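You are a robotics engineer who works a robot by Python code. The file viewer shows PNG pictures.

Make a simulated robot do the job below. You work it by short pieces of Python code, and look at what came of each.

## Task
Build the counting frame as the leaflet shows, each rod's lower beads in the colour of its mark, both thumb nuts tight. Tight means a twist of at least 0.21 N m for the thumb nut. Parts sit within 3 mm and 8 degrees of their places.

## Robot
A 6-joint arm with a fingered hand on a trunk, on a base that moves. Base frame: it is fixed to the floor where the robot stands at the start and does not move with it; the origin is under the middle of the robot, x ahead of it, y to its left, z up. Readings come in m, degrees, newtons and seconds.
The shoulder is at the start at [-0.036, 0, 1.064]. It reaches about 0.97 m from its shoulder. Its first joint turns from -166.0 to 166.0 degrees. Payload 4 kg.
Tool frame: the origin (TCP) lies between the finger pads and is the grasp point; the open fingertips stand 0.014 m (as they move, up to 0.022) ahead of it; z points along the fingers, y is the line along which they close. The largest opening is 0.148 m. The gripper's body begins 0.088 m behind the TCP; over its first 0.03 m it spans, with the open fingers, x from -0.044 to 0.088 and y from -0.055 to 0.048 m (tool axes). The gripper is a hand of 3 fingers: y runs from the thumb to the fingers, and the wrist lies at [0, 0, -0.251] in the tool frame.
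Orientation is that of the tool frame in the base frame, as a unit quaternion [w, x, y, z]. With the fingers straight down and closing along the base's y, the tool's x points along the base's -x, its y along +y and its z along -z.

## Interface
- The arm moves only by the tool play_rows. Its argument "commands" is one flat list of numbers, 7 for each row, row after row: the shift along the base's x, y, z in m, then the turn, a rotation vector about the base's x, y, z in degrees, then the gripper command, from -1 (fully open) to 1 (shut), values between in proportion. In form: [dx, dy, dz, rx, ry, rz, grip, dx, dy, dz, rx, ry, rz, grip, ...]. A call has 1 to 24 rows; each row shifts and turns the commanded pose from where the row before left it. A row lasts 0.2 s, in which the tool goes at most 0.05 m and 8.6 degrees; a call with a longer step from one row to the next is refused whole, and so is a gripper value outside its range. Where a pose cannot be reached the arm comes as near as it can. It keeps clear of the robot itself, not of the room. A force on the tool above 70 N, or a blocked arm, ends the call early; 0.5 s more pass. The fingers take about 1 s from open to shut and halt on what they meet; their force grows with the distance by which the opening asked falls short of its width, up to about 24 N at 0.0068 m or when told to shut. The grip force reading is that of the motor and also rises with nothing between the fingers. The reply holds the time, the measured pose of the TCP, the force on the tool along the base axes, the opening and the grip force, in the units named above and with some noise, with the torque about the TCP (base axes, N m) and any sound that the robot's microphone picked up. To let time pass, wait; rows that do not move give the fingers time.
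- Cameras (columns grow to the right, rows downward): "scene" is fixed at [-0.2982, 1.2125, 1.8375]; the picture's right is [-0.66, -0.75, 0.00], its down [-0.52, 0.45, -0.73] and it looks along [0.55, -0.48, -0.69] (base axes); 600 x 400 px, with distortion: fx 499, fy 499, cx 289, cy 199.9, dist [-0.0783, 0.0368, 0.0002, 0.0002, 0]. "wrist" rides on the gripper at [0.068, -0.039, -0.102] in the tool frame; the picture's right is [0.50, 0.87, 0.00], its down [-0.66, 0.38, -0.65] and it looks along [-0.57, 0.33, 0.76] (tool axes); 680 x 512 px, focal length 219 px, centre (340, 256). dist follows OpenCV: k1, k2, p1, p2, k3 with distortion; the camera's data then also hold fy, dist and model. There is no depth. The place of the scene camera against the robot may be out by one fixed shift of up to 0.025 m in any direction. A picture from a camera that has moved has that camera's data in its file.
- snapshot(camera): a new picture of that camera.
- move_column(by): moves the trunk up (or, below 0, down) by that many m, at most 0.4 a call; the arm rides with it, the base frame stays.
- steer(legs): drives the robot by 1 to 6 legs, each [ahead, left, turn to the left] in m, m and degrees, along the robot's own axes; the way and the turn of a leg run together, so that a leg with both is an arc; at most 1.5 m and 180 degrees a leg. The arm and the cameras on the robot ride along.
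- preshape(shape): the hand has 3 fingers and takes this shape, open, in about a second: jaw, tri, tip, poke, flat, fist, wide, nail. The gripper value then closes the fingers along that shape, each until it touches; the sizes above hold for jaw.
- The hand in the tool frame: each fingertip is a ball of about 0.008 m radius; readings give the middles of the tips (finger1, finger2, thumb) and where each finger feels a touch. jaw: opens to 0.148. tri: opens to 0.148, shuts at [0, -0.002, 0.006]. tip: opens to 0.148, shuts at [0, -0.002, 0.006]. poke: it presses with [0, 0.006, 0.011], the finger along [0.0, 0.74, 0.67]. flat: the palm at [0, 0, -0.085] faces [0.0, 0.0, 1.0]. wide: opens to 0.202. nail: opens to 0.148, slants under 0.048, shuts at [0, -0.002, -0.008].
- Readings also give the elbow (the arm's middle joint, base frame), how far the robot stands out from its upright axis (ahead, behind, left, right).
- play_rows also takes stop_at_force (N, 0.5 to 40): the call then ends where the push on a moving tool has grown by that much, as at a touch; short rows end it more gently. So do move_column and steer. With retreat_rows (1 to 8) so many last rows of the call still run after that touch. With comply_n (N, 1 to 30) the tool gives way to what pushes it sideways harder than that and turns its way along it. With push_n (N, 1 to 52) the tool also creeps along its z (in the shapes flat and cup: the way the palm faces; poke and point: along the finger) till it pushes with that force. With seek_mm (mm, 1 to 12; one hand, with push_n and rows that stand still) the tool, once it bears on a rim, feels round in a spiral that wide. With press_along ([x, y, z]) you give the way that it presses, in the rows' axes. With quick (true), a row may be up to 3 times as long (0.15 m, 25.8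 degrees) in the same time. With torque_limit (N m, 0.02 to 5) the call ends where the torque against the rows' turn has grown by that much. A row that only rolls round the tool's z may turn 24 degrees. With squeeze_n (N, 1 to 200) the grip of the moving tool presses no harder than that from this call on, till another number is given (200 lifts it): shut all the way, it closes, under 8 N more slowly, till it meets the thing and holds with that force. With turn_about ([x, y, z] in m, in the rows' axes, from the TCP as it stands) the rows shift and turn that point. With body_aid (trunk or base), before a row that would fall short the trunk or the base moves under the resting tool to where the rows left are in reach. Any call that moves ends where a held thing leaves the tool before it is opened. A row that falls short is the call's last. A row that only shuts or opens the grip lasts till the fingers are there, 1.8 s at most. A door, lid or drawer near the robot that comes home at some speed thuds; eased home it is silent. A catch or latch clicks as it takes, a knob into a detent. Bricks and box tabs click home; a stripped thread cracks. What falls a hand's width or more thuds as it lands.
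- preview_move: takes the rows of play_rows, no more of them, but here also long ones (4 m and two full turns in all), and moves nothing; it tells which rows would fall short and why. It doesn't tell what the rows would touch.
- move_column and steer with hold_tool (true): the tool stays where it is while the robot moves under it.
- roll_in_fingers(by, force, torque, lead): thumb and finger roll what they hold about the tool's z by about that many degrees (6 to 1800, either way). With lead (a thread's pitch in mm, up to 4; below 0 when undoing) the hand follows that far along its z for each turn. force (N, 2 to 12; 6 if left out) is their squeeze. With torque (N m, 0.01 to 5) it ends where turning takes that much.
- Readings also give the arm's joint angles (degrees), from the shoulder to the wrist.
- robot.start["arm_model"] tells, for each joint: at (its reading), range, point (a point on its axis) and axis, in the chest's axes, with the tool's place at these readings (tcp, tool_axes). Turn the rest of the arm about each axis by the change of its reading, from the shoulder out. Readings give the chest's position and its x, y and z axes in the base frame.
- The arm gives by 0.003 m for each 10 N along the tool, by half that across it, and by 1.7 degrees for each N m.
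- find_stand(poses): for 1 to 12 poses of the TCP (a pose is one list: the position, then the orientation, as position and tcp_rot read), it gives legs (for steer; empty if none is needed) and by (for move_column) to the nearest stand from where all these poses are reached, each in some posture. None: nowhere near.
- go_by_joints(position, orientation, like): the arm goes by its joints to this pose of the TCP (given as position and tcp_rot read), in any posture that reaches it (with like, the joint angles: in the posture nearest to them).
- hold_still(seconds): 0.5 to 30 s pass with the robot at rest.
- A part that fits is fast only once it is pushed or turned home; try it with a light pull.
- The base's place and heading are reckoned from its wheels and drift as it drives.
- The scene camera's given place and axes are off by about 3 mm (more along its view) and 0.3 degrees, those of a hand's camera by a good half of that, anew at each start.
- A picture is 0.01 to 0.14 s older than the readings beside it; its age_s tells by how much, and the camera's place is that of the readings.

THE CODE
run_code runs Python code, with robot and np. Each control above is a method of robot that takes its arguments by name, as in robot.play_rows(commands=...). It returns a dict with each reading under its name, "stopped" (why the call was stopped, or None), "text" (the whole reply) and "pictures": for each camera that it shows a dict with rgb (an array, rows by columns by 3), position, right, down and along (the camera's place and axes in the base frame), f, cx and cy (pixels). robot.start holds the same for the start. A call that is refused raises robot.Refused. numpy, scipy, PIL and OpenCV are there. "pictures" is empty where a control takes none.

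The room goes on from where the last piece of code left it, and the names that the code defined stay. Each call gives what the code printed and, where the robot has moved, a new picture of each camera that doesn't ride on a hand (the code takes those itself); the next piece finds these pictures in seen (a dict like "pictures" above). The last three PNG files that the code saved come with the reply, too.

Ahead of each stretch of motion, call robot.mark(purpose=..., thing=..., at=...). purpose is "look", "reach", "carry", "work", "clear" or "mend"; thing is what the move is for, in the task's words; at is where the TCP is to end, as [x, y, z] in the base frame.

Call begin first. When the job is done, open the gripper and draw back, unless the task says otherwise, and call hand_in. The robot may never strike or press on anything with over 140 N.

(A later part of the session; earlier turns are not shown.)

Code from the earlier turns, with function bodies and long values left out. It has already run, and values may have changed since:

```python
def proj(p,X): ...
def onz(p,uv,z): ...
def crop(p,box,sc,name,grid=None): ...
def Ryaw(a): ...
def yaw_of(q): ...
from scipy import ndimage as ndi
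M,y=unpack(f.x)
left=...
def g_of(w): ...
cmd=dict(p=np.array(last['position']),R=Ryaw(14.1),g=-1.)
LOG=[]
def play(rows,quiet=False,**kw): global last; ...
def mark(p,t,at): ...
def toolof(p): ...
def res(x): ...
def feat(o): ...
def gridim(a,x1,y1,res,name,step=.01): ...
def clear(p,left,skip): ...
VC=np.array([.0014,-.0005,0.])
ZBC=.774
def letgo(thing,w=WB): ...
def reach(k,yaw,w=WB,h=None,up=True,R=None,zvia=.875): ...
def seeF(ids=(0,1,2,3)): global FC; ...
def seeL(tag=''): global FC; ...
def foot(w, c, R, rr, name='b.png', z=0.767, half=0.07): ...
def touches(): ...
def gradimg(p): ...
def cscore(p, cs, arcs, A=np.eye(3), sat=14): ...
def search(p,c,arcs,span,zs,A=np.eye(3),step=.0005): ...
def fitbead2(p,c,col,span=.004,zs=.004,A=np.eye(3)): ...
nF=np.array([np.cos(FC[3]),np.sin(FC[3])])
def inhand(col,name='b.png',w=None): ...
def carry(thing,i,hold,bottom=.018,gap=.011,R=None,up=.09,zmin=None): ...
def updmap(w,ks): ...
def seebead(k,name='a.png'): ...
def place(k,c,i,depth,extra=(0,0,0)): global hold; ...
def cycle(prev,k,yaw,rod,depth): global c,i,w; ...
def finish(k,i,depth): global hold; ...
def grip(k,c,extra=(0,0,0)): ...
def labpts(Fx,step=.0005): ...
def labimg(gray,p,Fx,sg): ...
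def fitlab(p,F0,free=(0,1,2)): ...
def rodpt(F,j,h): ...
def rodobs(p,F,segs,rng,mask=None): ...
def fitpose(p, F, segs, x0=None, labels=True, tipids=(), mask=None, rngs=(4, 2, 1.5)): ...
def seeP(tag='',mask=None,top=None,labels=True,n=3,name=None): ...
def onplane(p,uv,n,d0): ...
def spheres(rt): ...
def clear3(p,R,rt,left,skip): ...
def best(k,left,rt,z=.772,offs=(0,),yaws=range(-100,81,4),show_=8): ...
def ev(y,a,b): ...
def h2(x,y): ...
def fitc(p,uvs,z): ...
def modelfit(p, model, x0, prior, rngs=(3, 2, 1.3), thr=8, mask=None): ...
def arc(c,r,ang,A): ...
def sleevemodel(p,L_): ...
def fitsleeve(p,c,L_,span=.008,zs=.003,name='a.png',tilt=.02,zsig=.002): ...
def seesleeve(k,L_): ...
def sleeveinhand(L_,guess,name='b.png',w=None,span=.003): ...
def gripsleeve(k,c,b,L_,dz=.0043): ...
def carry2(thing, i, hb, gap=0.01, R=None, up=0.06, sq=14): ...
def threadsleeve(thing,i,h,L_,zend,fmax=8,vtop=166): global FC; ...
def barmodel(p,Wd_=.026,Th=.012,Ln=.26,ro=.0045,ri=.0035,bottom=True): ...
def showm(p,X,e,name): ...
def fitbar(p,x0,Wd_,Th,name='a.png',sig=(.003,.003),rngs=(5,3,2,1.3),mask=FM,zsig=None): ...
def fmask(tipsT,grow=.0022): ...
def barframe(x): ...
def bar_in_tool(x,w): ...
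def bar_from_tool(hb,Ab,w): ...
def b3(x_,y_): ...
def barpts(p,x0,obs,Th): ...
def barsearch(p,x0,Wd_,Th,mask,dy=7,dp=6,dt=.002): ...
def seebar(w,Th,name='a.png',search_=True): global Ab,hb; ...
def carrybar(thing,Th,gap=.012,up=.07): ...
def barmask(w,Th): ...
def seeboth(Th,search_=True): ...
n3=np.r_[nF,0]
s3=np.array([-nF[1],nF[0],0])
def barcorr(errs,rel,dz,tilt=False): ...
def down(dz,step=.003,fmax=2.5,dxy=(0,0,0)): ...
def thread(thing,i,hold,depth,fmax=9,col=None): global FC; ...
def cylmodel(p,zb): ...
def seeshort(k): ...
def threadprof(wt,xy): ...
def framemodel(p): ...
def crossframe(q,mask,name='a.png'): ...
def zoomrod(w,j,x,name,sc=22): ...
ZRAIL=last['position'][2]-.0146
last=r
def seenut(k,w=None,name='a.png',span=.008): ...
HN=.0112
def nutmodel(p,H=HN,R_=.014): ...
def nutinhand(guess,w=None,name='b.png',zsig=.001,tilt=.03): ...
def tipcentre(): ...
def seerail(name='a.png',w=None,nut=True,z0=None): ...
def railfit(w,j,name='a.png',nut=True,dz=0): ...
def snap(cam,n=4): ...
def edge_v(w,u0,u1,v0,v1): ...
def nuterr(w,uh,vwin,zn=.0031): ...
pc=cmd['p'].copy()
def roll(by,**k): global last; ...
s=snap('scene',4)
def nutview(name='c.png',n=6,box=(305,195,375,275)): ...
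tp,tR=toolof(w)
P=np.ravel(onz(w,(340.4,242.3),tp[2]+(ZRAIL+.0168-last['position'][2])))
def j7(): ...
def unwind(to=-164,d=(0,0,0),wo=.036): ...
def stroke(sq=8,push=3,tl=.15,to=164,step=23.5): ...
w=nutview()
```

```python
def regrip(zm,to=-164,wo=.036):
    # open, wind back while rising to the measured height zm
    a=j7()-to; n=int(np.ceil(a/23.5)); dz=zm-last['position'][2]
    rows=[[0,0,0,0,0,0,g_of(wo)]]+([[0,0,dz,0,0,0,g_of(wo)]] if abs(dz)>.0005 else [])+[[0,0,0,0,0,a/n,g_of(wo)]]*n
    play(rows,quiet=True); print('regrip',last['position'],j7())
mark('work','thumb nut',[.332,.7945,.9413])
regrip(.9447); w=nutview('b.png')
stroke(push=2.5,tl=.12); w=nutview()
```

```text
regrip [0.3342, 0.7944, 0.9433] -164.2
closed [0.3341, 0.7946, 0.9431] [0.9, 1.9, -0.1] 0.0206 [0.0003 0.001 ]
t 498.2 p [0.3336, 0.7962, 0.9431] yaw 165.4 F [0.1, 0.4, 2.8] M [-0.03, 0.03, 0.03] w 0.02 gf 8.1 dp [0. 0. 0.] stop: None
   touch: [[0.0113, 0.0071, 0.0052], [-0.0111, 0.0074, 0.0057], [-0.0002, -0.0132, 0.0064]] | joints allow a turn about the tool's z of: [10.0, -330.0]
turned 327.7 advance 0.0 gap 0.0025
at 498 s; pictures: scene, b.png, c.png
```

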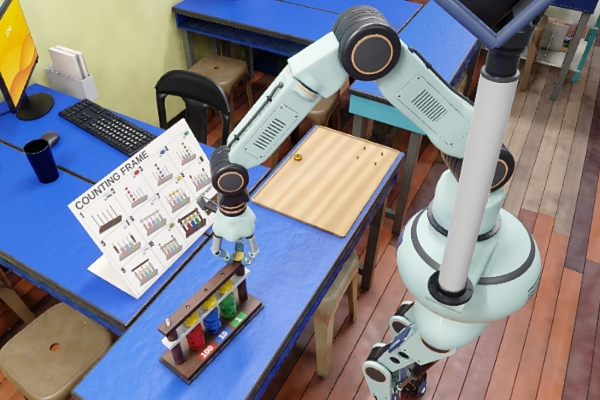

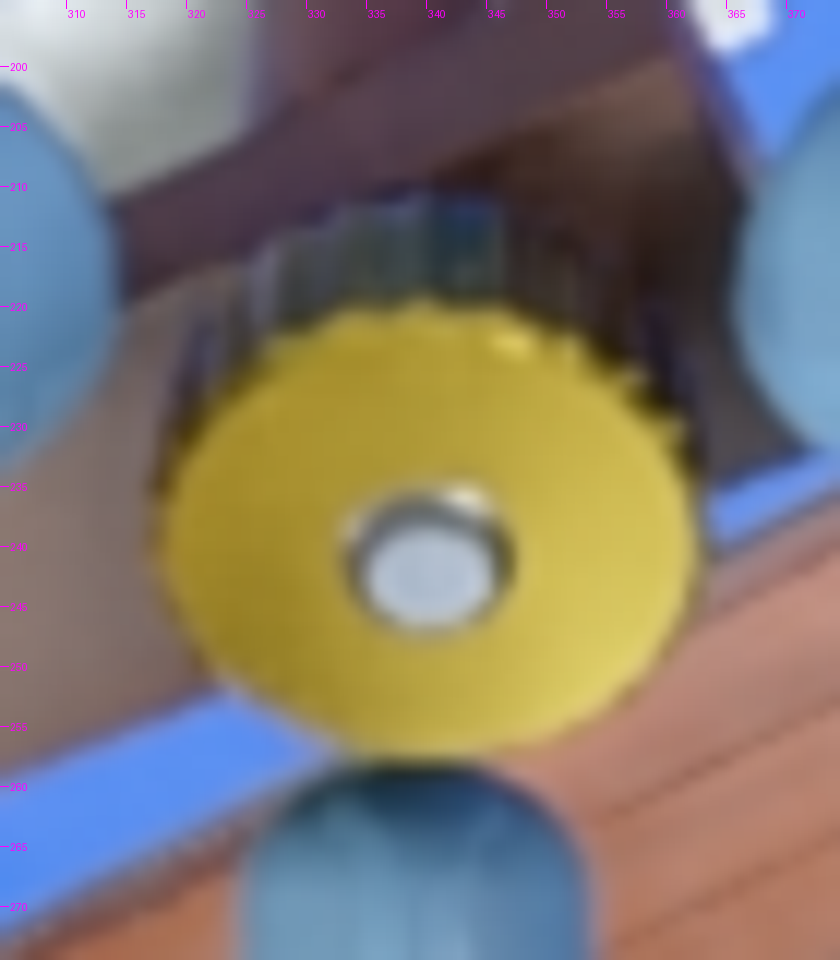

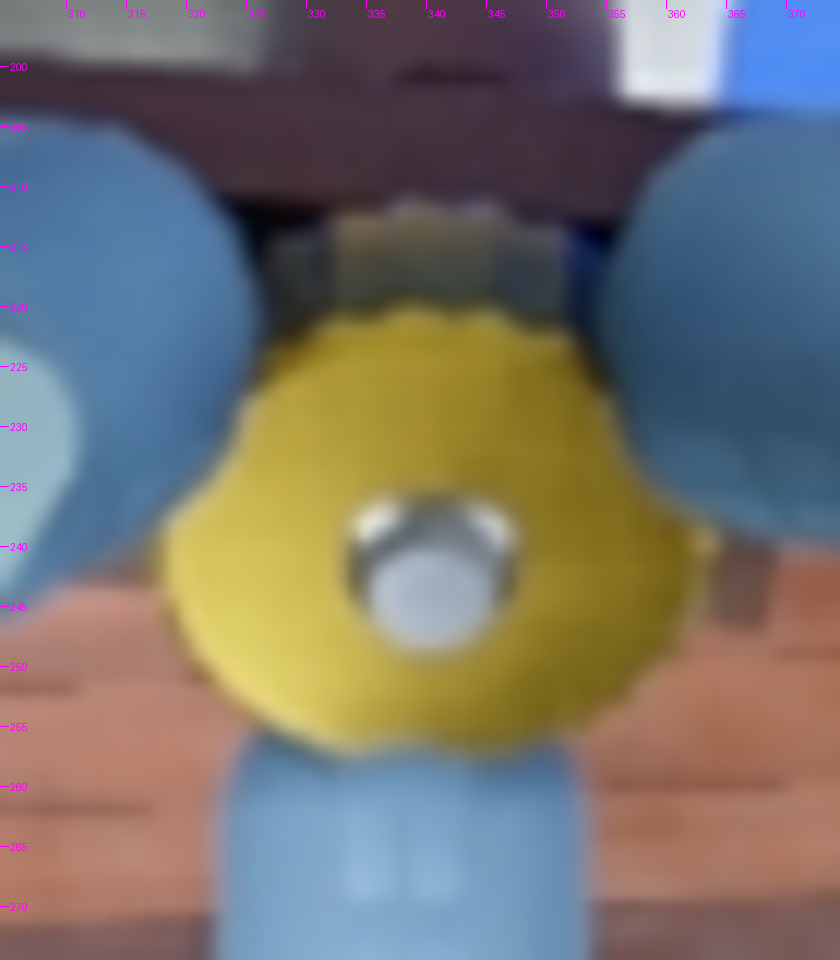

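```python
for k_ in range(2):
    regrip(.9432); stroke(push=2.0,tl=.12); w=nutview('bc'[k_]+'.png')
    if last['stopped']: break
```

```text
regrip [0.3338, 0.7957, 0.9427] -164.3
closed [0.3336, 0.7936, 0.9405] [-0.9, 0.6, 0.0] 0.024 [-0.0006  0.0006]
t 505.9 p [0.3327, 0.7929, 0.9401] yaw -49.4 F [-0.5, -1.8, 0.4] M [-0.02, -0.02, -0.05] w 0.0231 gf 7.5 dp [0. 0. 0.] stop: stopped in row 10: the torque grew by the amount asked; the commanded pose is now the measured one
   touch: [[0.0135, 0.0037, 0.0074], [-0.0118, 0.0088, 0.0063], [-0.0002, -0.012, 0.0035]] | joints allow a turn about the tool's z of: [150.0, -190.0] | stopped in row 10: the torque grew by the amount asked; the commanded pose is now the measured one
turned 183.4 advance 0.0004 gap -0.0005
at 506 s; pictures: scene, b.png
```

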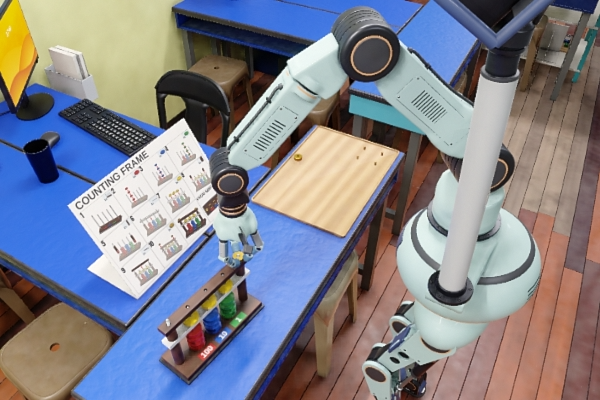

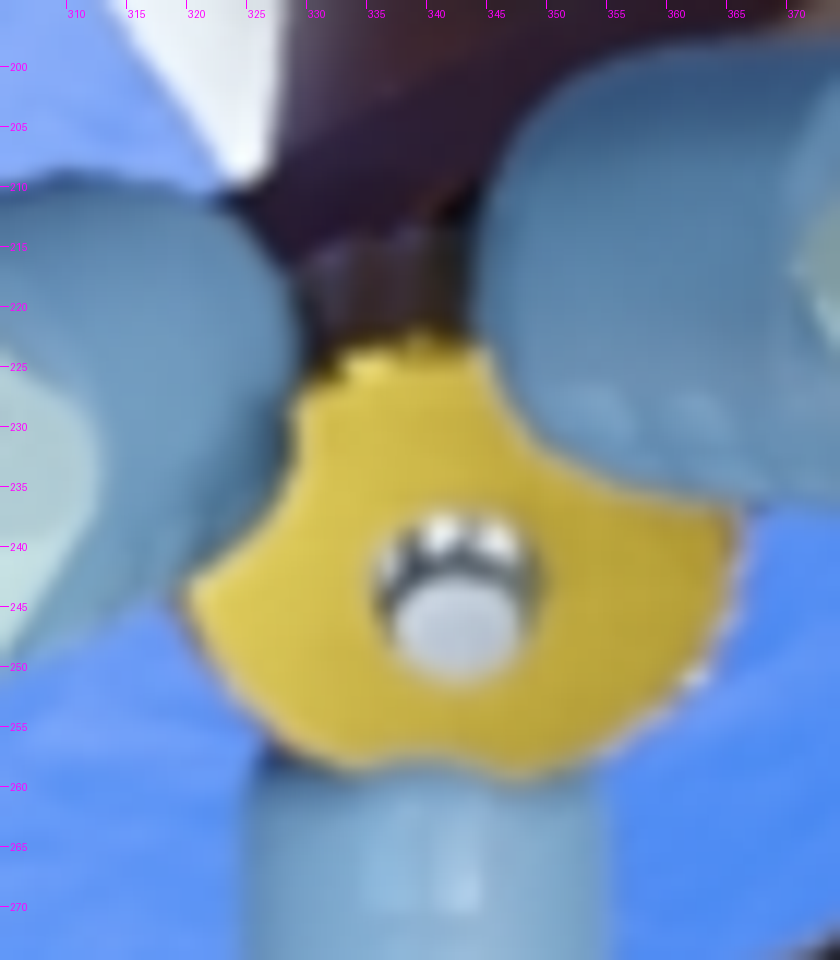

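```python
regrip(.9431); w=nutview('b.png'); tp,tR=toolof(w); print(tR[:,2], last['force'])
```

```text
regrip [0.3317, 0.7931, 0.9438] -164.4
[ 0.0023  0.0066 -0.9999] [-0.2, 0.6, 0.3]
at 509 s; pictures: scene, b.png
```

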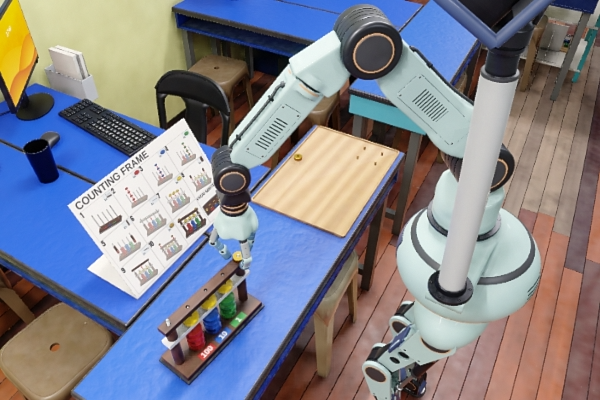

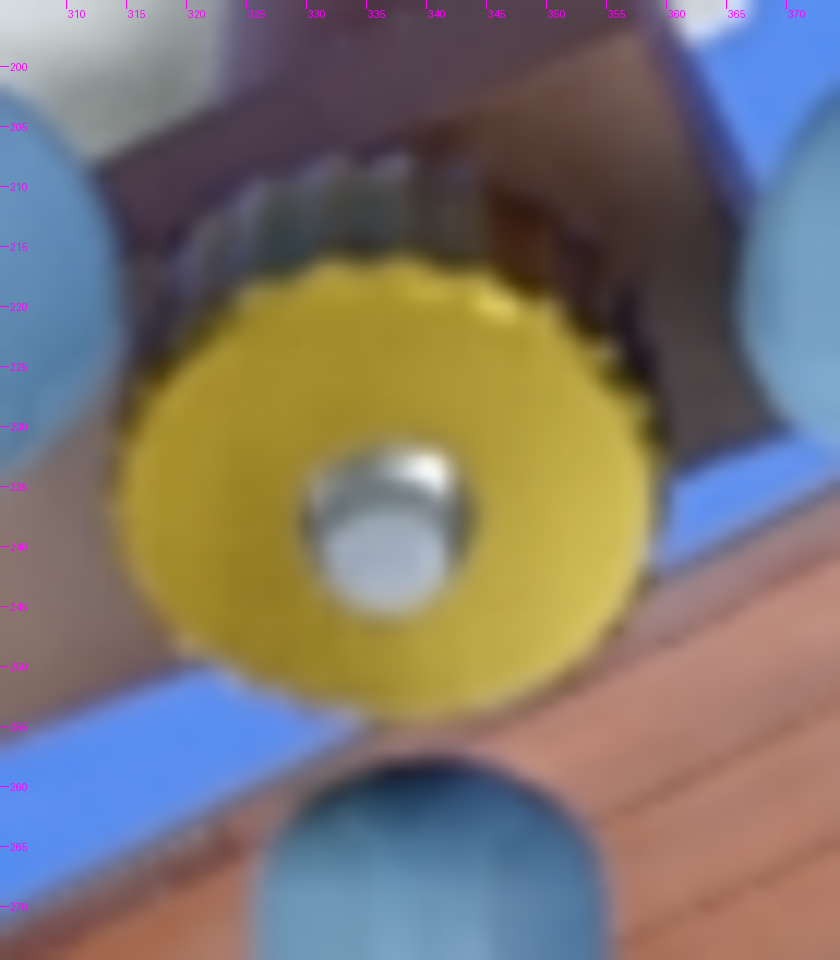

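```python
ZTIP=ZRAIL+.0168
def axis_err(w):
    tp,tR=toolof(w); zt=tp[2]+ZTIP-last['position'][2]
    c,s=search(w,np.r_[tp[:2],zt],[(.003,0,24,1)],.004,0)
    im=w['rgb'].astype(float); uv=proj(w,c)[0]; u0,v0=int(uv[0]),int(uv[1])
    uc=proj(w,np.r_[tp[:2],zt])[0].round().astype(int); sub=im[uc[1]-12:uc[1]+13,uc[0]-12:uc[0]+13]
    b=ndi.uniform_filter(np.minimum(sub[...,2],190),(7,9)); k=np.unravel_index(b.argmax(),b.shape)
    yy,xx=np.mgrid[:25,:25]; c_=np.array(k,float)
    for _ in range(5):
        wt=np.clip(np.minimum(sub[...,2],190)-120,0,None)*((((yy-c_[0])/5)**2+((xx-c_[1])/6.3)**2)<1); c_=np.array([(wt*yy).sum(),(wt*xx).sum()])/wt.sum()
    uv2=np.array([uc[0]-12+c_[1],uc[1]-12+c_[0]]); P=np.ravel(onz(w,uv2,zt)); e=P-(tp+tR@np.array([.0004,.0005,0])); e[2]=0
    print('tip px',uv2.round(1),'axis offset',e); return e
e=axis_err(w)
play([np.r_[e*.8+[0,0,-.0005],0,0,0,cmd['g']]],quiet=True)
stroke(push=0,tl=.12); w=nutview()
```

```text
tip px [336.9 241. ] axis offset [0.0018 0.002  0.    ]
closed [0.3329, 0.7952, 0.9421] [0.7, 0.0, 0.1] 0.0247 [-0.      0.0005]
t 514.1 p [0.3332, 0.7938, 0.9418] yaw 166.4 F [-0.9, -0.3, 0.2] M [0.01, -0.02, 0.16] w 0.0242 gf 8.7 dp [0. 0. 0.] stop: stopped in row 14: the torque grew by the amount asked; the commanded pose is now the measured one
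   touch: [[0.013, 0.006, 0.0052], [-0.0101, 0.0094, 0.0049], [0.0013, -0.0139, 0.0048]] | joints allow a turn about the tool's z of: [10.0, -330.0] | stopped in row 14: the torque grew by the amount asked; the commanded pose is now the measured one
turned 327.2 advance 0.0003 gap 0.0012
at 514 s; pictures: scene, c.png
```

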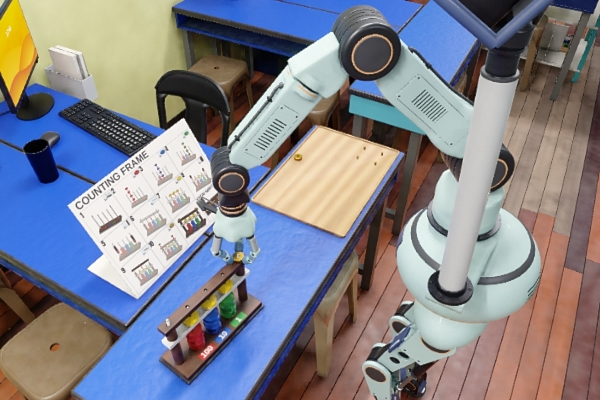

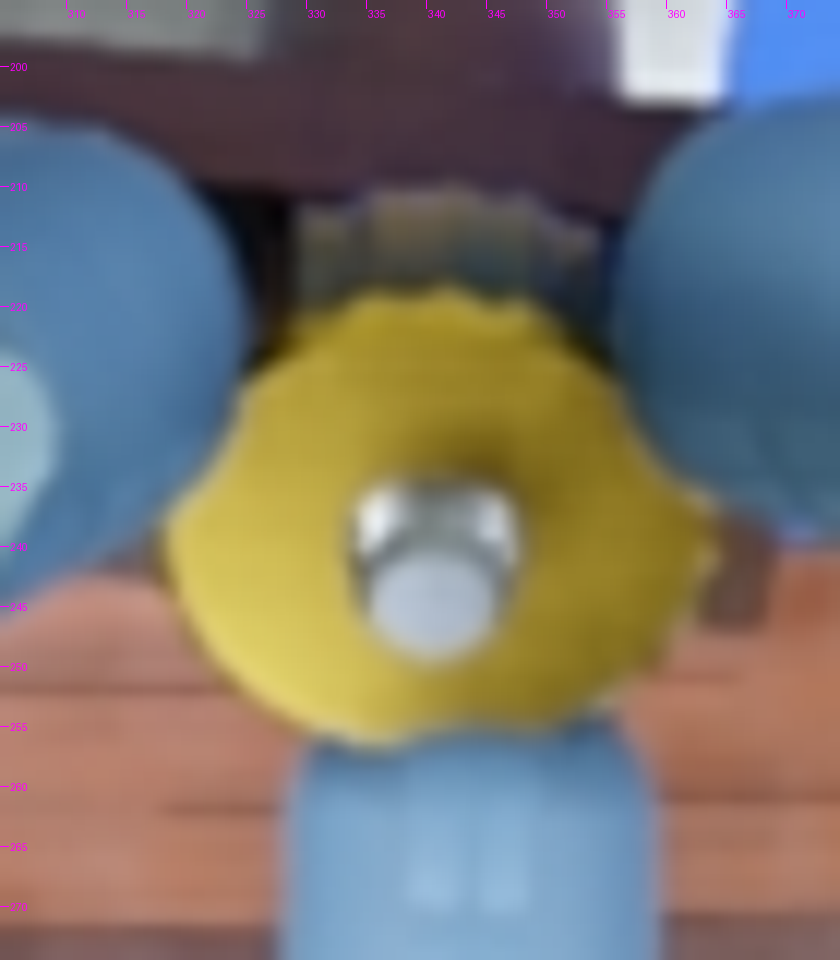

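```python
regrip(.9418,to=-20); w=nutview('b.png'); e=axis_err(w)
dz=.9419-last['position'][2]
if np.linalg.norm(e)>.001 or abs(dz)>.0012: play([np.r_[e*.7+[0,0,dz*.7],0,0,0,cmd['g']]],quiet=True)
play([[0,0,0,0,0,0,1]],squeeze_n=18); print(last['fingertips'])
def meanM(n=1.0):
    global last
    r=robot.hold_still(seconds=n); last=r; return r
a0=j7(); play([[0,0,0,0,0,-2,1]]*20,torque_limit=.28); print('turned',j7()-a0,last['fingertips'])
print([robot.snapshot(camera='wrist').get('moment') for _ in range(3)]); w=nutview()
```

```text
regrip [0.3332, 0.7935, 0.9421] -18.8
tip px [339.5 238.2] axis offset [-0.0039 -0.0023  0.    ]
t 519.1 p [0.3295, 0.7928, 0.9405] yaw -10.7 F [-0.2, 0.2, 0.6] M [-0.03, 0.01, 0.02] w 0.0251 gf 12.3 dp [-0.001   0.0006 -0.0012] stop: None
   mean force: [0.09, 0.0, 0.12] | touch: [[0.0104, 0.0083, 0.0049], [-0.0142, 0.0076, 0.005], [0.0009, -0.0117, 0.005]] | joints allow a turn about the tool's z of: [190.0, -150.0]
[[0.0149, 0.008, 0.0053], [-0.0192, 0.0118, 0.0046], [0.0002, -0.0166, 0.0054]]
t 525.4 p [0.331, 0.7956, 0.9417] yaw -50.1 F [-0.8, 7.2, 1.0] M [0.06, 0.02, 0.21] w 0.0235 gf 17.8 dp [0.0005 0.0034 0.    ] stop: None
   touch: [[0.0105, 0.0065, 0.0045], [-0.0142, 0.0075, 0.0059], [-0.0009, -0.0117, 0.0059]] | joints allow a turn about the tool's z of: [150.0, -190.0]
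turned 38.8 [[0.0157, 0.0092, 0.005], [-0.018, 0.0119, 0.0054], [0.0002, -0.0166, 0.0054]]
[None, None, None]
at 525 s; pictures: scene, b.png, c.png
```

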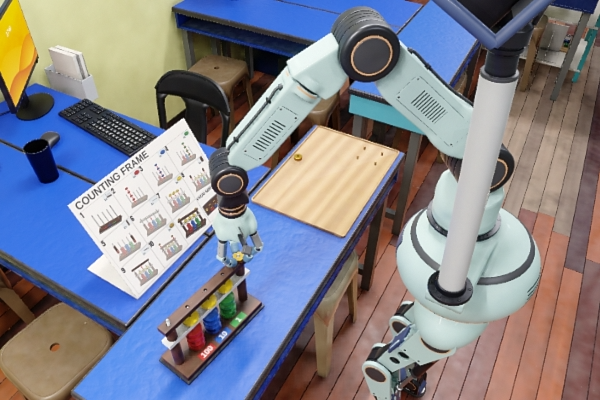

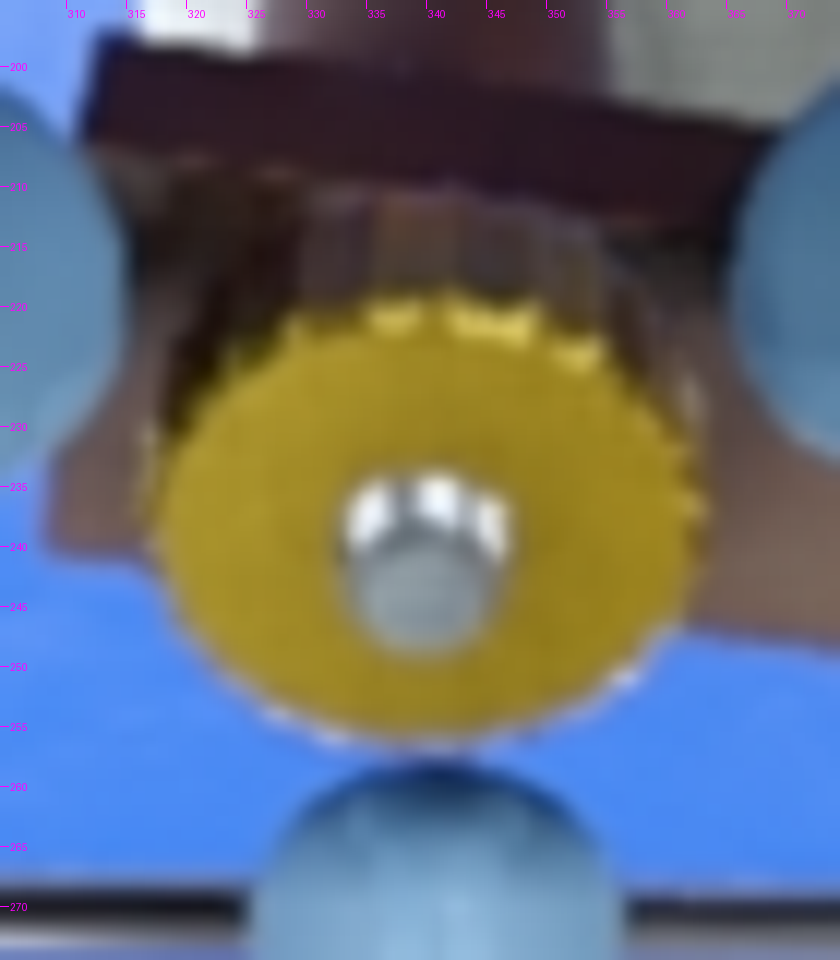

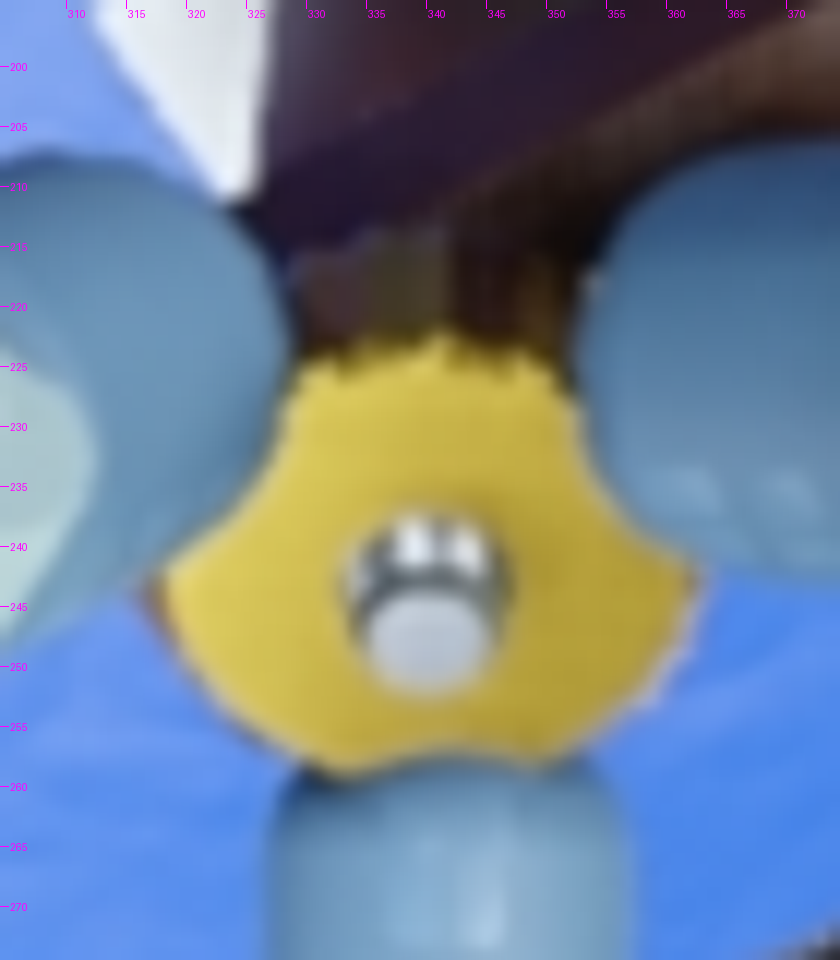

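```python
play([[.0015,.0018,0,0,0,0,1],[0,0,0,0,0,0,1]])
for k_ in range(5):
    a0=j7(); play([[0,0,0,0,0,-2,1]]*4,torque_limit=.15,quiet=True); print('turned',round(j7()-a0,1),last['moment'],last['force'],last['stopped'],touches())
    if last['moment'][2]>.31 or last['stopped']: break
w=nutview()
```

```text
t 526.1 p [0.3313, 0.7959, 0.9407] yaw -50.2 F [-1.4, 1.7, -0.8] M [-0.01, 0.06, 0.19] w 0.0243 gf 17.9 dp [-0.0007  0.0019 -0.001 ] stop: None
   touch: [[0.0103, 0.0063, 0.0053], [-0.0139, 0.0082, 0.0043], [-0.001, -0.0126, 0.005]] | joints allow a turn about the tool's z of: [150.0, -190.0]
turned 7.3 [-0.01, 0.07, 0.33] [-0.8, 4.4, -0.5] None [array([0.0095, 0.0058, 0.0058]), array([-0.0137,  0.0072,  0.0045]), array([-0.0005, -0.0129,  0.0054])]
at 527 s; pictures: scene, c.png
```

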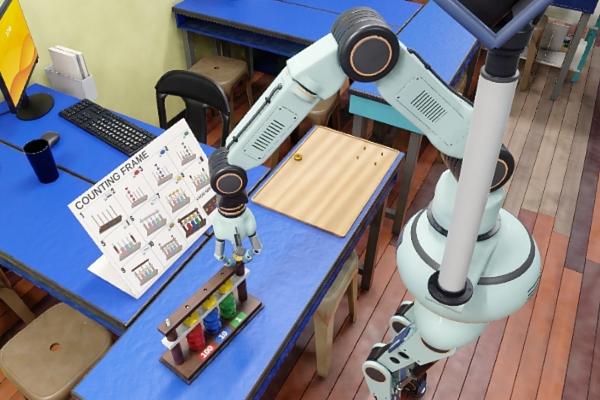

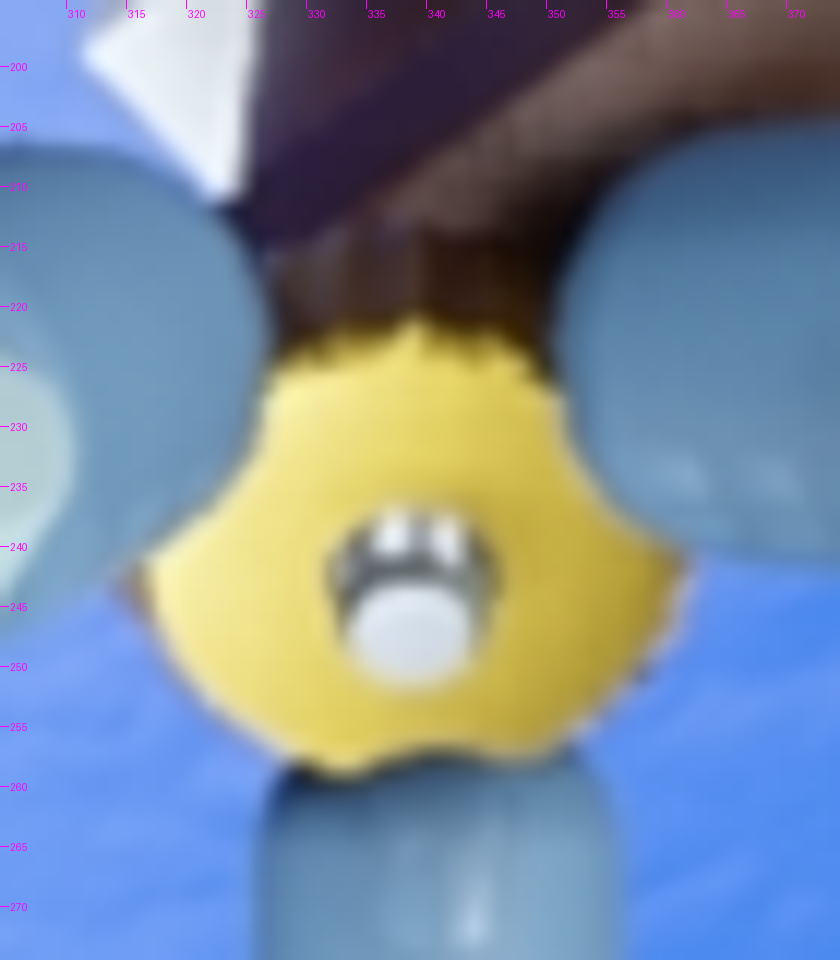

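```python
ms=[]
for _ in range(3): meanM(.5); ms.append(last['moment'][2])
print(ms,last['force'],last['position'],last['text'].split('mean force:')[1][:25])
```

```text
[0.31, 0.27, 0.3] [0.0, 3.4, 0.1] [0.3318, 0.7959, 0.9408]  [-0.56, 3.71, -0.04]
mom
at 529 s; pictures: scene
```

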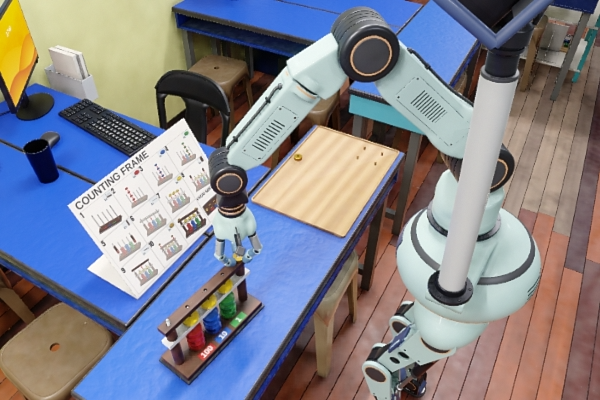

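```python
print(best('N1',left,.027))
letgo('thumb nut',.037); print(last['position'],last['moment'],np.array(last['position'])-cmd['p'],cmd['R'][:,2],yaw_of(last['tcp_rot']))
cmd['p']=np.array(last['position'])+[.003,-.0005,-.002]
w=nutview('b.png',box=(290,170,390,270))
reach('N1',-72,w=.037,h=.790); c1,x,inf=seenut('N1'); foot(w:=snap('wrist',3),np.r_[c1[:2],ZBC-.002],cmd['R'],.027,name='c.png',z=.762,half=.05); print(last['fingertips'],toolof(w)[1][:,2])
```

```text
[((np.float64(5.1), 'rim'), 48, 0, 0), ((np.float64(5.1), 'rim'), -72, 0, 0), ((np.float64(4.3), 'rim'), 52, 0, 0), ((np.float64(4.2), 'rim'), -68, 0, 0), ((np.float64(3.7), 'rim'), 44, 0, 0), ((np.float64(3.7), 'rim'), -76, 0, 0), ((np.float64(2.8), 'rim'), 56, 0, 0), ((np.float64(2.8), 'rim'), -64, 0, 0)]
[0.3317, 0.7948, 0.9417] [-0.02, 0.0, -0.03] [-0.0003  0.0008  0.    ] [-0.0094 -0.0074 -0.9999] -58.409575254813554
t 533.8 p [0.6753, 0.2978, 0.7916] yaw -72.2 F [0.6, 0.1, 0.0] M [-0.02, -0.01, 0.03] w 0.0384 gf 0.1 dp [-0.0025  0.001   0.0016] stop: None
   joints allow a turn about the tool's z of: [190.0, -140.0]
N1 [0.6779 0.2997] H,R,r [0.0113 0.0136 0.0041] 75 0.33 floor cmd 0.7538999999999999
[[0.0225, 0.0138, 0.0066], [-0.0228, 0.0127, 0.0064], [0.0003, -0.0255, 0.0055]] [ 0.0013 -0.001  -1.    ]
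at 534 s; pictures: scene, b.png, a.png, c.png
```

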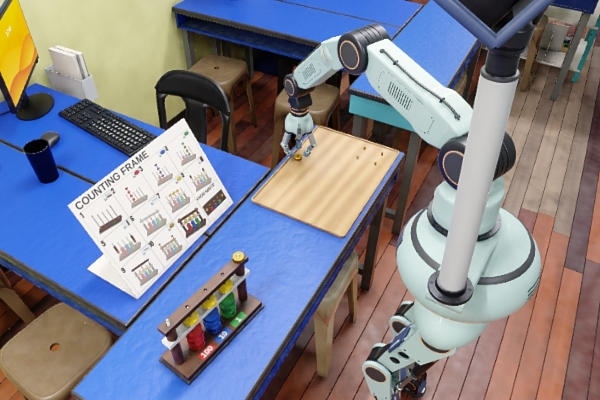

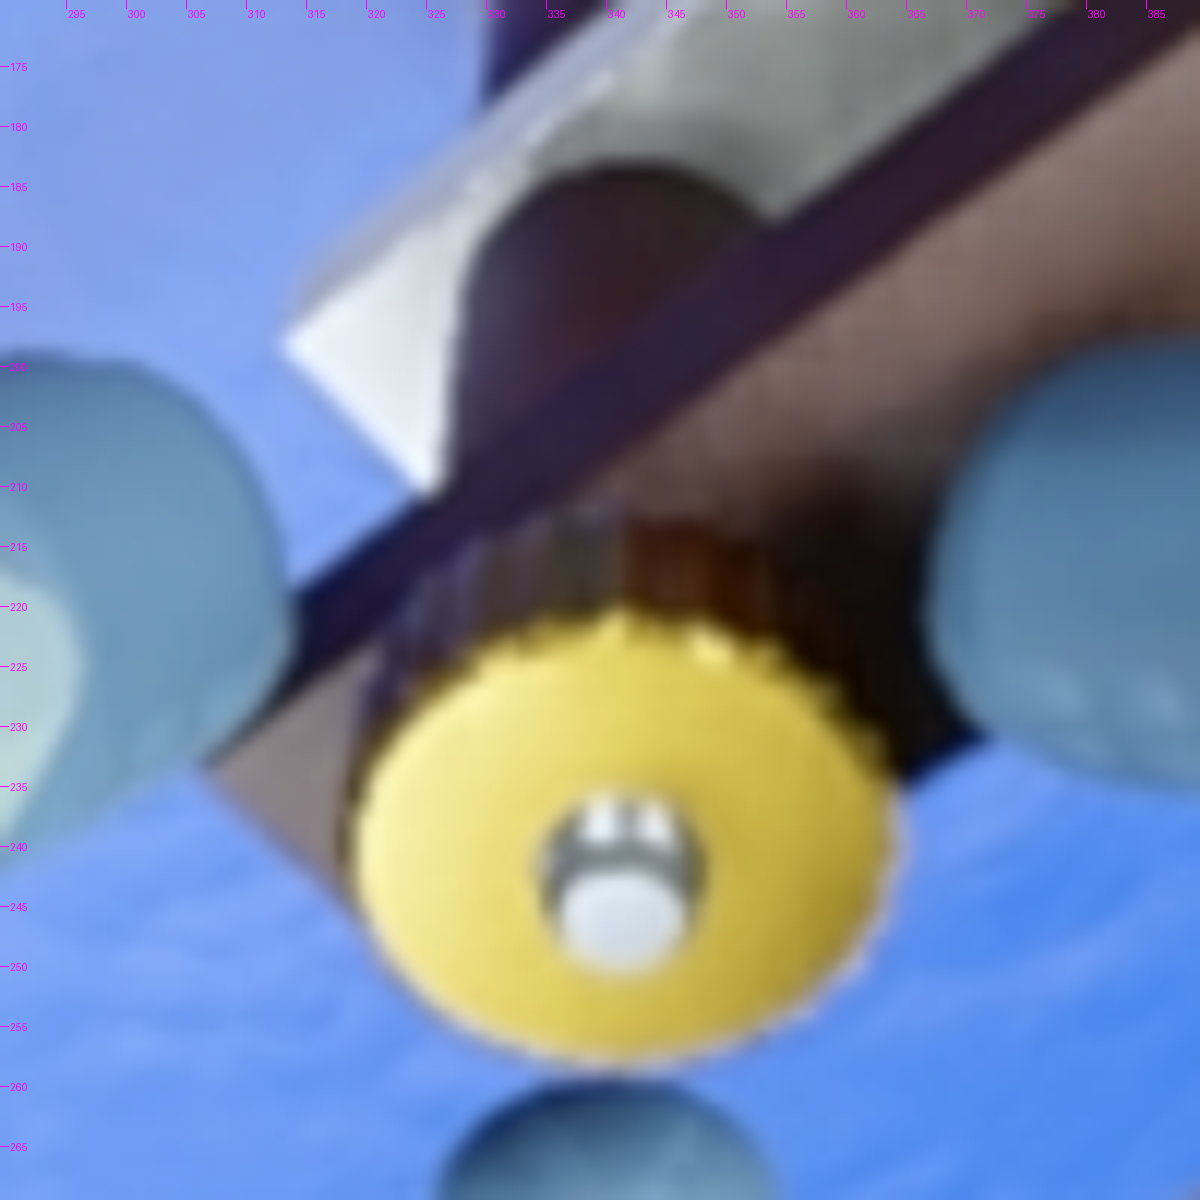

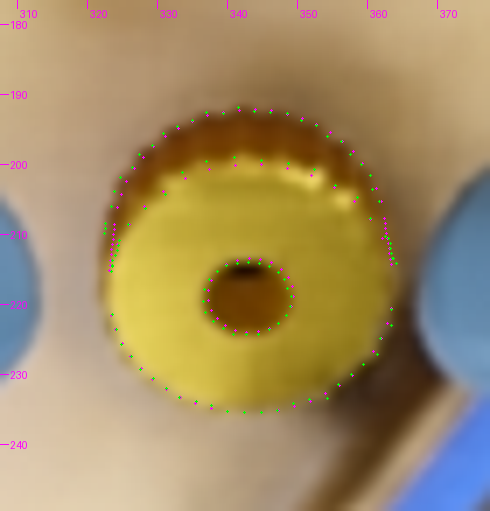

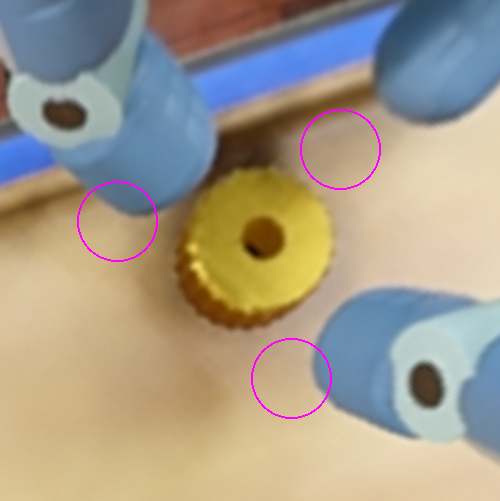

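```python
M['N1'][:2]=c1[:2]; e=np.r_[c1[:2]-cmd['p'][:2]-(cmd['R']@VC*.6)[:2],0]-.0008*np.array([.94,.33,0]); print(e)
down(.0215,step=.004,fmax=2.5,dxy=e); c1,x,inf=seenut('N1',span=.004); print(c1[:2]-cmd['p'][:2])
if last['position'][2]<.7722:
    play([[0,0,0,0,0,0,1]],squeeze_n=8,quiet=True); play([[0,0,0,0,0,0,1]]*2); print(last['fingertips'],tipcentre())
    hn,x,w=nutinhand(np.r_[VC[:2]*.5,.0033])
```

```text
[-0.0001  0.0019  0.    ]
t 535.5 p [0.6746, 0.2987, 0.7701] yaw -72.2 F [-1.2, -1.1, 0.7] M [-0.03, 0.02, 0.0] w 0.0384 gf 0.1 dp [-0.0031 -0.      0.0016] stop: None
   touch: [-, [-0.0227, 0.0108, 0.0151], -] | joints allow a turn about the tool's z of: [190.0, -140.0]
N1 [0.6783 0.2981] H,R,r [0.0101 0.0144 0.0042] 80 0.29 floor cmd 0.7538999999999997
[ 0.0006 -0.0007]
t 537.1 p [0.6745, 0.2987, 0.7699] yaw -72.2 F [0.1, -0.3, -0.8] M [-0.01, -0.01, -0.02] w 0.0224 gf 8.5 dp [-0.0032 -0.      0.0014] stop: None
   mean force: [-0.33, -0.19, -0.19] | touch: [[0.012, 0.0077, 0.0064], [-0.0118, 0.0073, 0.0053], [-0.0008, -0.0128, 0.0061]] | joints allow a turn about the tool's z of: [190.0, -140.0]
[[0.0168, 0.0097, 0.006], [-0.0167, 0.0102, 0.0061], [-0.0006, -0.0189, 0.0061]] (array([-0.0001,  0.0004]), np.float64(0.01929108207388493))
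nut top in tool [0.0004 0.0007 0.0032] tilt [ 0.4 -1.7] 65 0.22
at 537 s; pictures: scene, a.png, b.png
```

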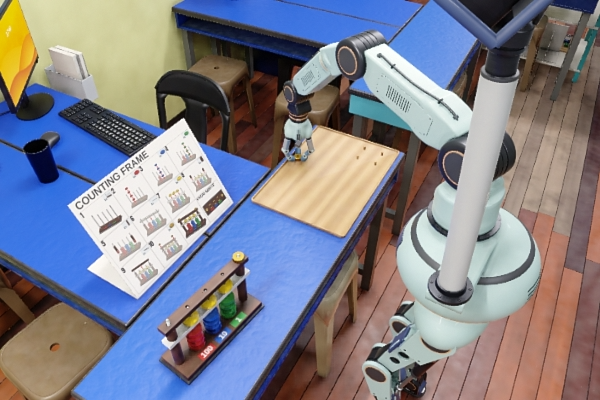

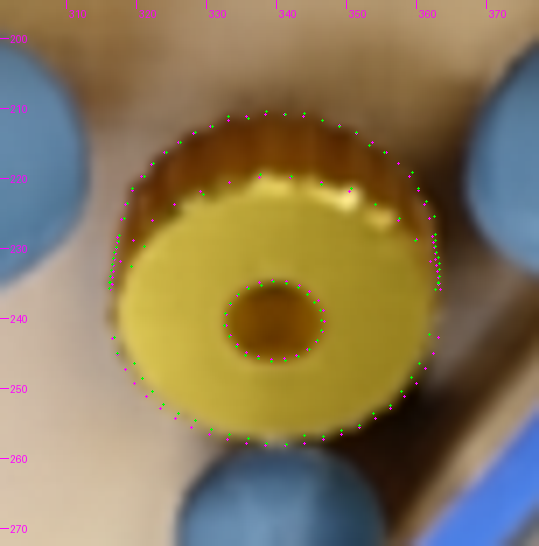

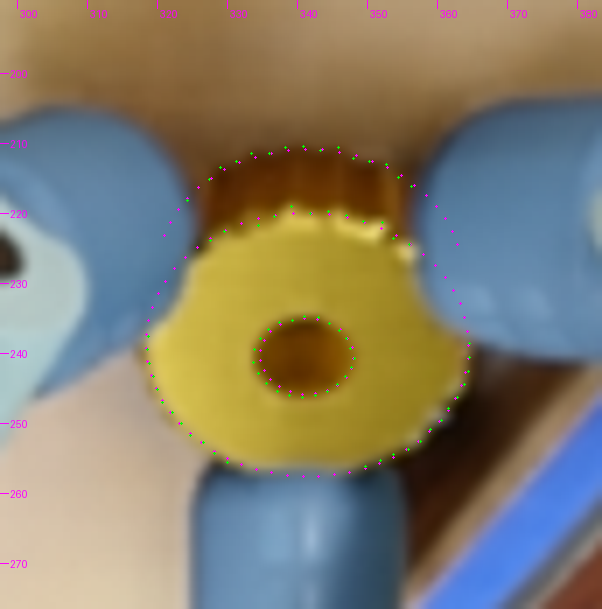

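```python
left.discard('N1')
carry2('thumb nut',4,hn+[0,0,HN],gap=.008,sq=8); print(last['fingertips'],tipcentre())
w=snap('wrist',6); N,E,zr=nuterr(w,0,0); crop(w,(290,170,390,270),9,'c.png',5); crop(w,(0,160,400,260),3,'a.png',10)
```

```text
t 542.4 p [0.2869, 1.0079, 0.9638] yaw -18.8 F [-0.1, -0.4, 0.3] M [0.0, -0.04, -0.03] w 0.0214 gf 8.6 dp [-0.004  -0.0008  0.0016] stop: None
   touch: [[0.0126, 0.0087, 0.0064], [-0.0117, 0.009, 0.006], [-0.0006, -0.0121, 0.0056]] | joints allow a turn about the tool's z of: [170.0, -170.0]
[[0.0185, 0.0105, 0.0058], [-0.0165, 0.0105, 0.0067], [0.0, -0.0182, 0.0062]] (array([0.001 , 0.0015]), np.float64(0.019693349919588918))
nut top in tool [0.0005 0.0014 0.003 ] tilt [-4.9 -0.5] 64 0.21
rail below 0.0378 edge v 195 192.7 nut uv [342.4889 240.9872] n err 0.0017
at 542 s; pictures: scene, b.png, c.png, a.png
```

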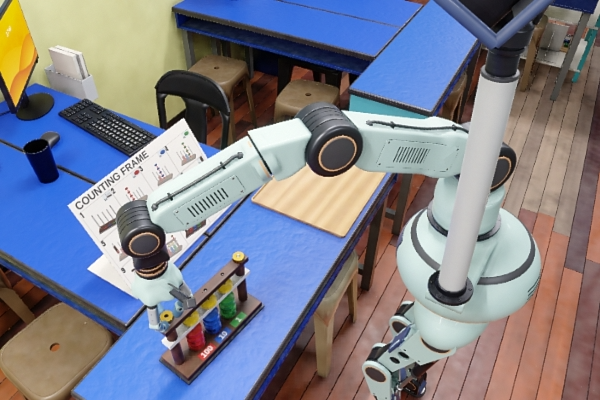

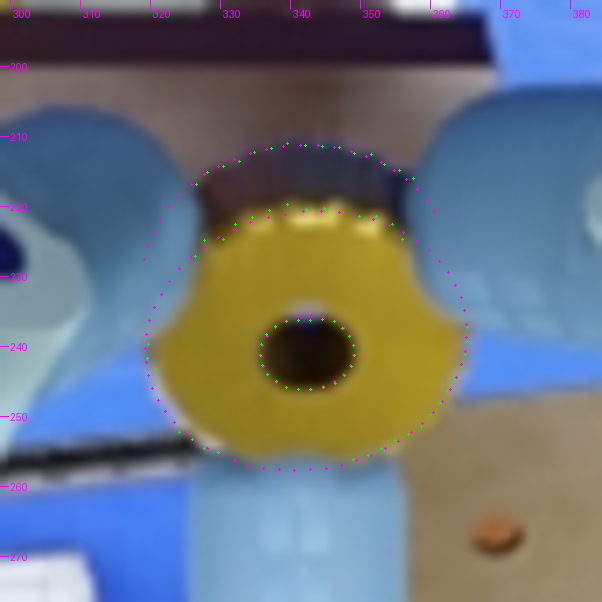

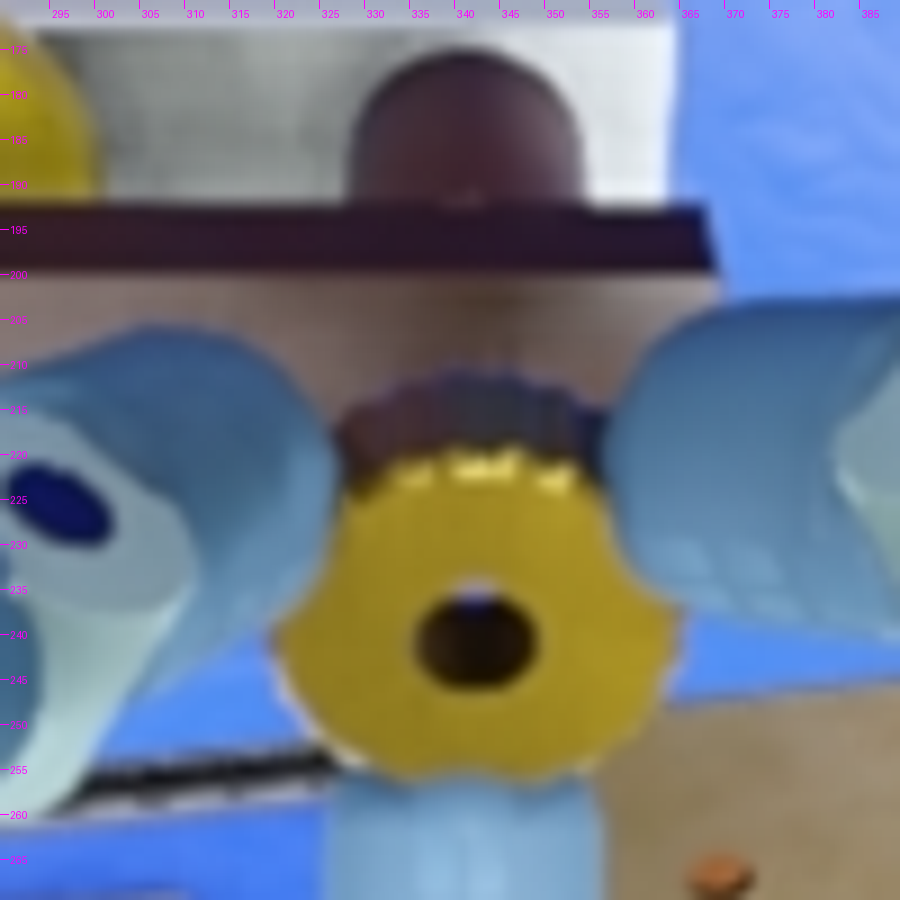

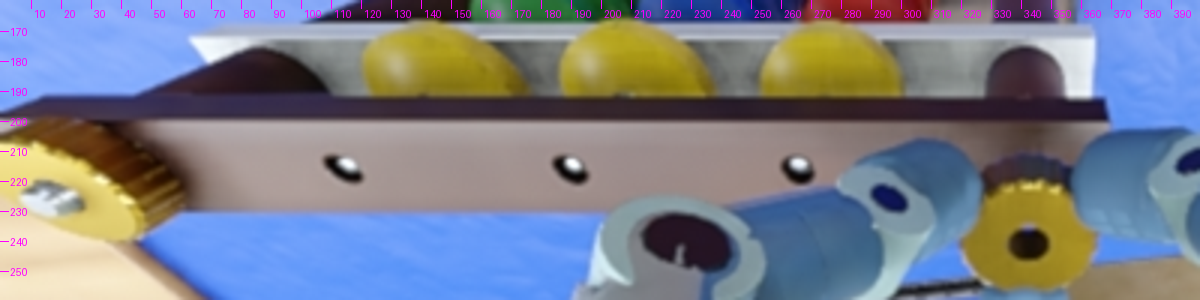

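```python
def err4(w,vw):
    tp,tR=toolof(w); zr=tp[2]+ZRAIL-last['position'][2]; h,xn,_=nutinhand(np.r_[hn[:2],.0031],w); N=np.ravel(onz(w,proj(w,xn[:3])[0],tp[2]-.0031))
    ve=edge_v(w,330,352,vw-3,vw+4); E=np.ravel(onz(w,(341.4,ve),zr))+.013*n3
    vv=int(ve)+2; g=w['rgb'].astype(float)[vv,360:380,2]; d=np.diff(g); k=d.argmax(); ks=np.arange(k-1,k+2); ue=360.5+(d[ks]*ks).sum()/d[ks].sum()
    En=np.ravel(onz(w,(ue,vv),zr))-.02*s3; print('edge',round(ve,1),'end',round(ue,1),'n err %.4f s err %.4f'%((N-E)@n3,(N-En)@s3),'rail below',round(tp[2]-zr,4)); return (N-E)@n3,(N-En)@s3,N,zr
en,es,N,zr=err4(w,200)
H3=[np.ravel(onz(w,uv,zr)) for uv in((114,215.3),(189.8,215.4),(265.8,215.3))]; print(np.linalg.norm(H3[0]-H3[2]),[( (N-(h_+s3*.055*(3-k)))@n3,(N-(h_+s3*.055*(3-k)))@s3) for k,h_ in enumerate(H3)])
print('sleeve s',(N-np.ravel(onz(w,(341.6,188),zr-.04)))@s3)
```

```text
nut top in tool [0.0005 0.0014 0.003 ] tilt [-4.9 -0.5] 64 0.21
edge 199.8 end 370.3 n err -0.0035 s err 0.0004 rail below 0.0378
0.11011006833149911 [(np.float64(-0.0021666901604265355), np.float64(0.00048130142153437696)), (np.float64(-0.002414396077542369), np.float64(0.0005774238762673152)), (np.float64(-0.002497754976362571), np.float64(0.0003717307927510812))]
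sleeve s -2.336104206120426e-05
at 542 s; pictures: b.png
```

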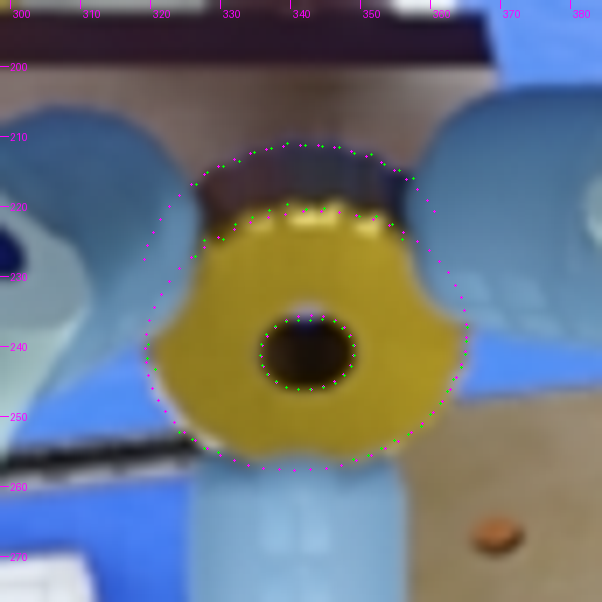

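```python
mark('work','thumb nut',np.r_[cmd['p'][:2]+.0025*nF,cmd['p'][2]-.022])
d=.0021*nF-.0003*s3[:2]
play([np.r_[d*.6,-.002,0,0,0,1],np.r_[d*.4,-.0015,0,0,0,1]],stop_at_force=3)
w=snap('wrist',6); en,es,N,zr=err4(w,199); crop(w,(290,170,390,270),9,'c.png',5)
```

```text
t 543.2 p [0.2894, 1.01, 0.9612] yaw -18.8 F [0.4, 0.6, -0.6] M [-0.03, 0.0, -0.03] w 0.021 gf 8.1 dp [-0.0036  0.0012  0.0025] stop: None
   touch: [[0.0124, 0.0083, 0.0058], [-0.0114, 0.0087, 0.0066], [-0.0002, -0.0114, 0.0053]] | joints allow a turn about the tool's z of: [170.0, -170.0]
nut top in tool [0.0003 0.0016 0.0033] tilt [-3.8 -0.1] 55 0.22
edge 198.5 end 371.5 n err -0.0012 s err 0.0000 rail below 0.0352
at 543 s; pictures: scene, b.png, c.png
```

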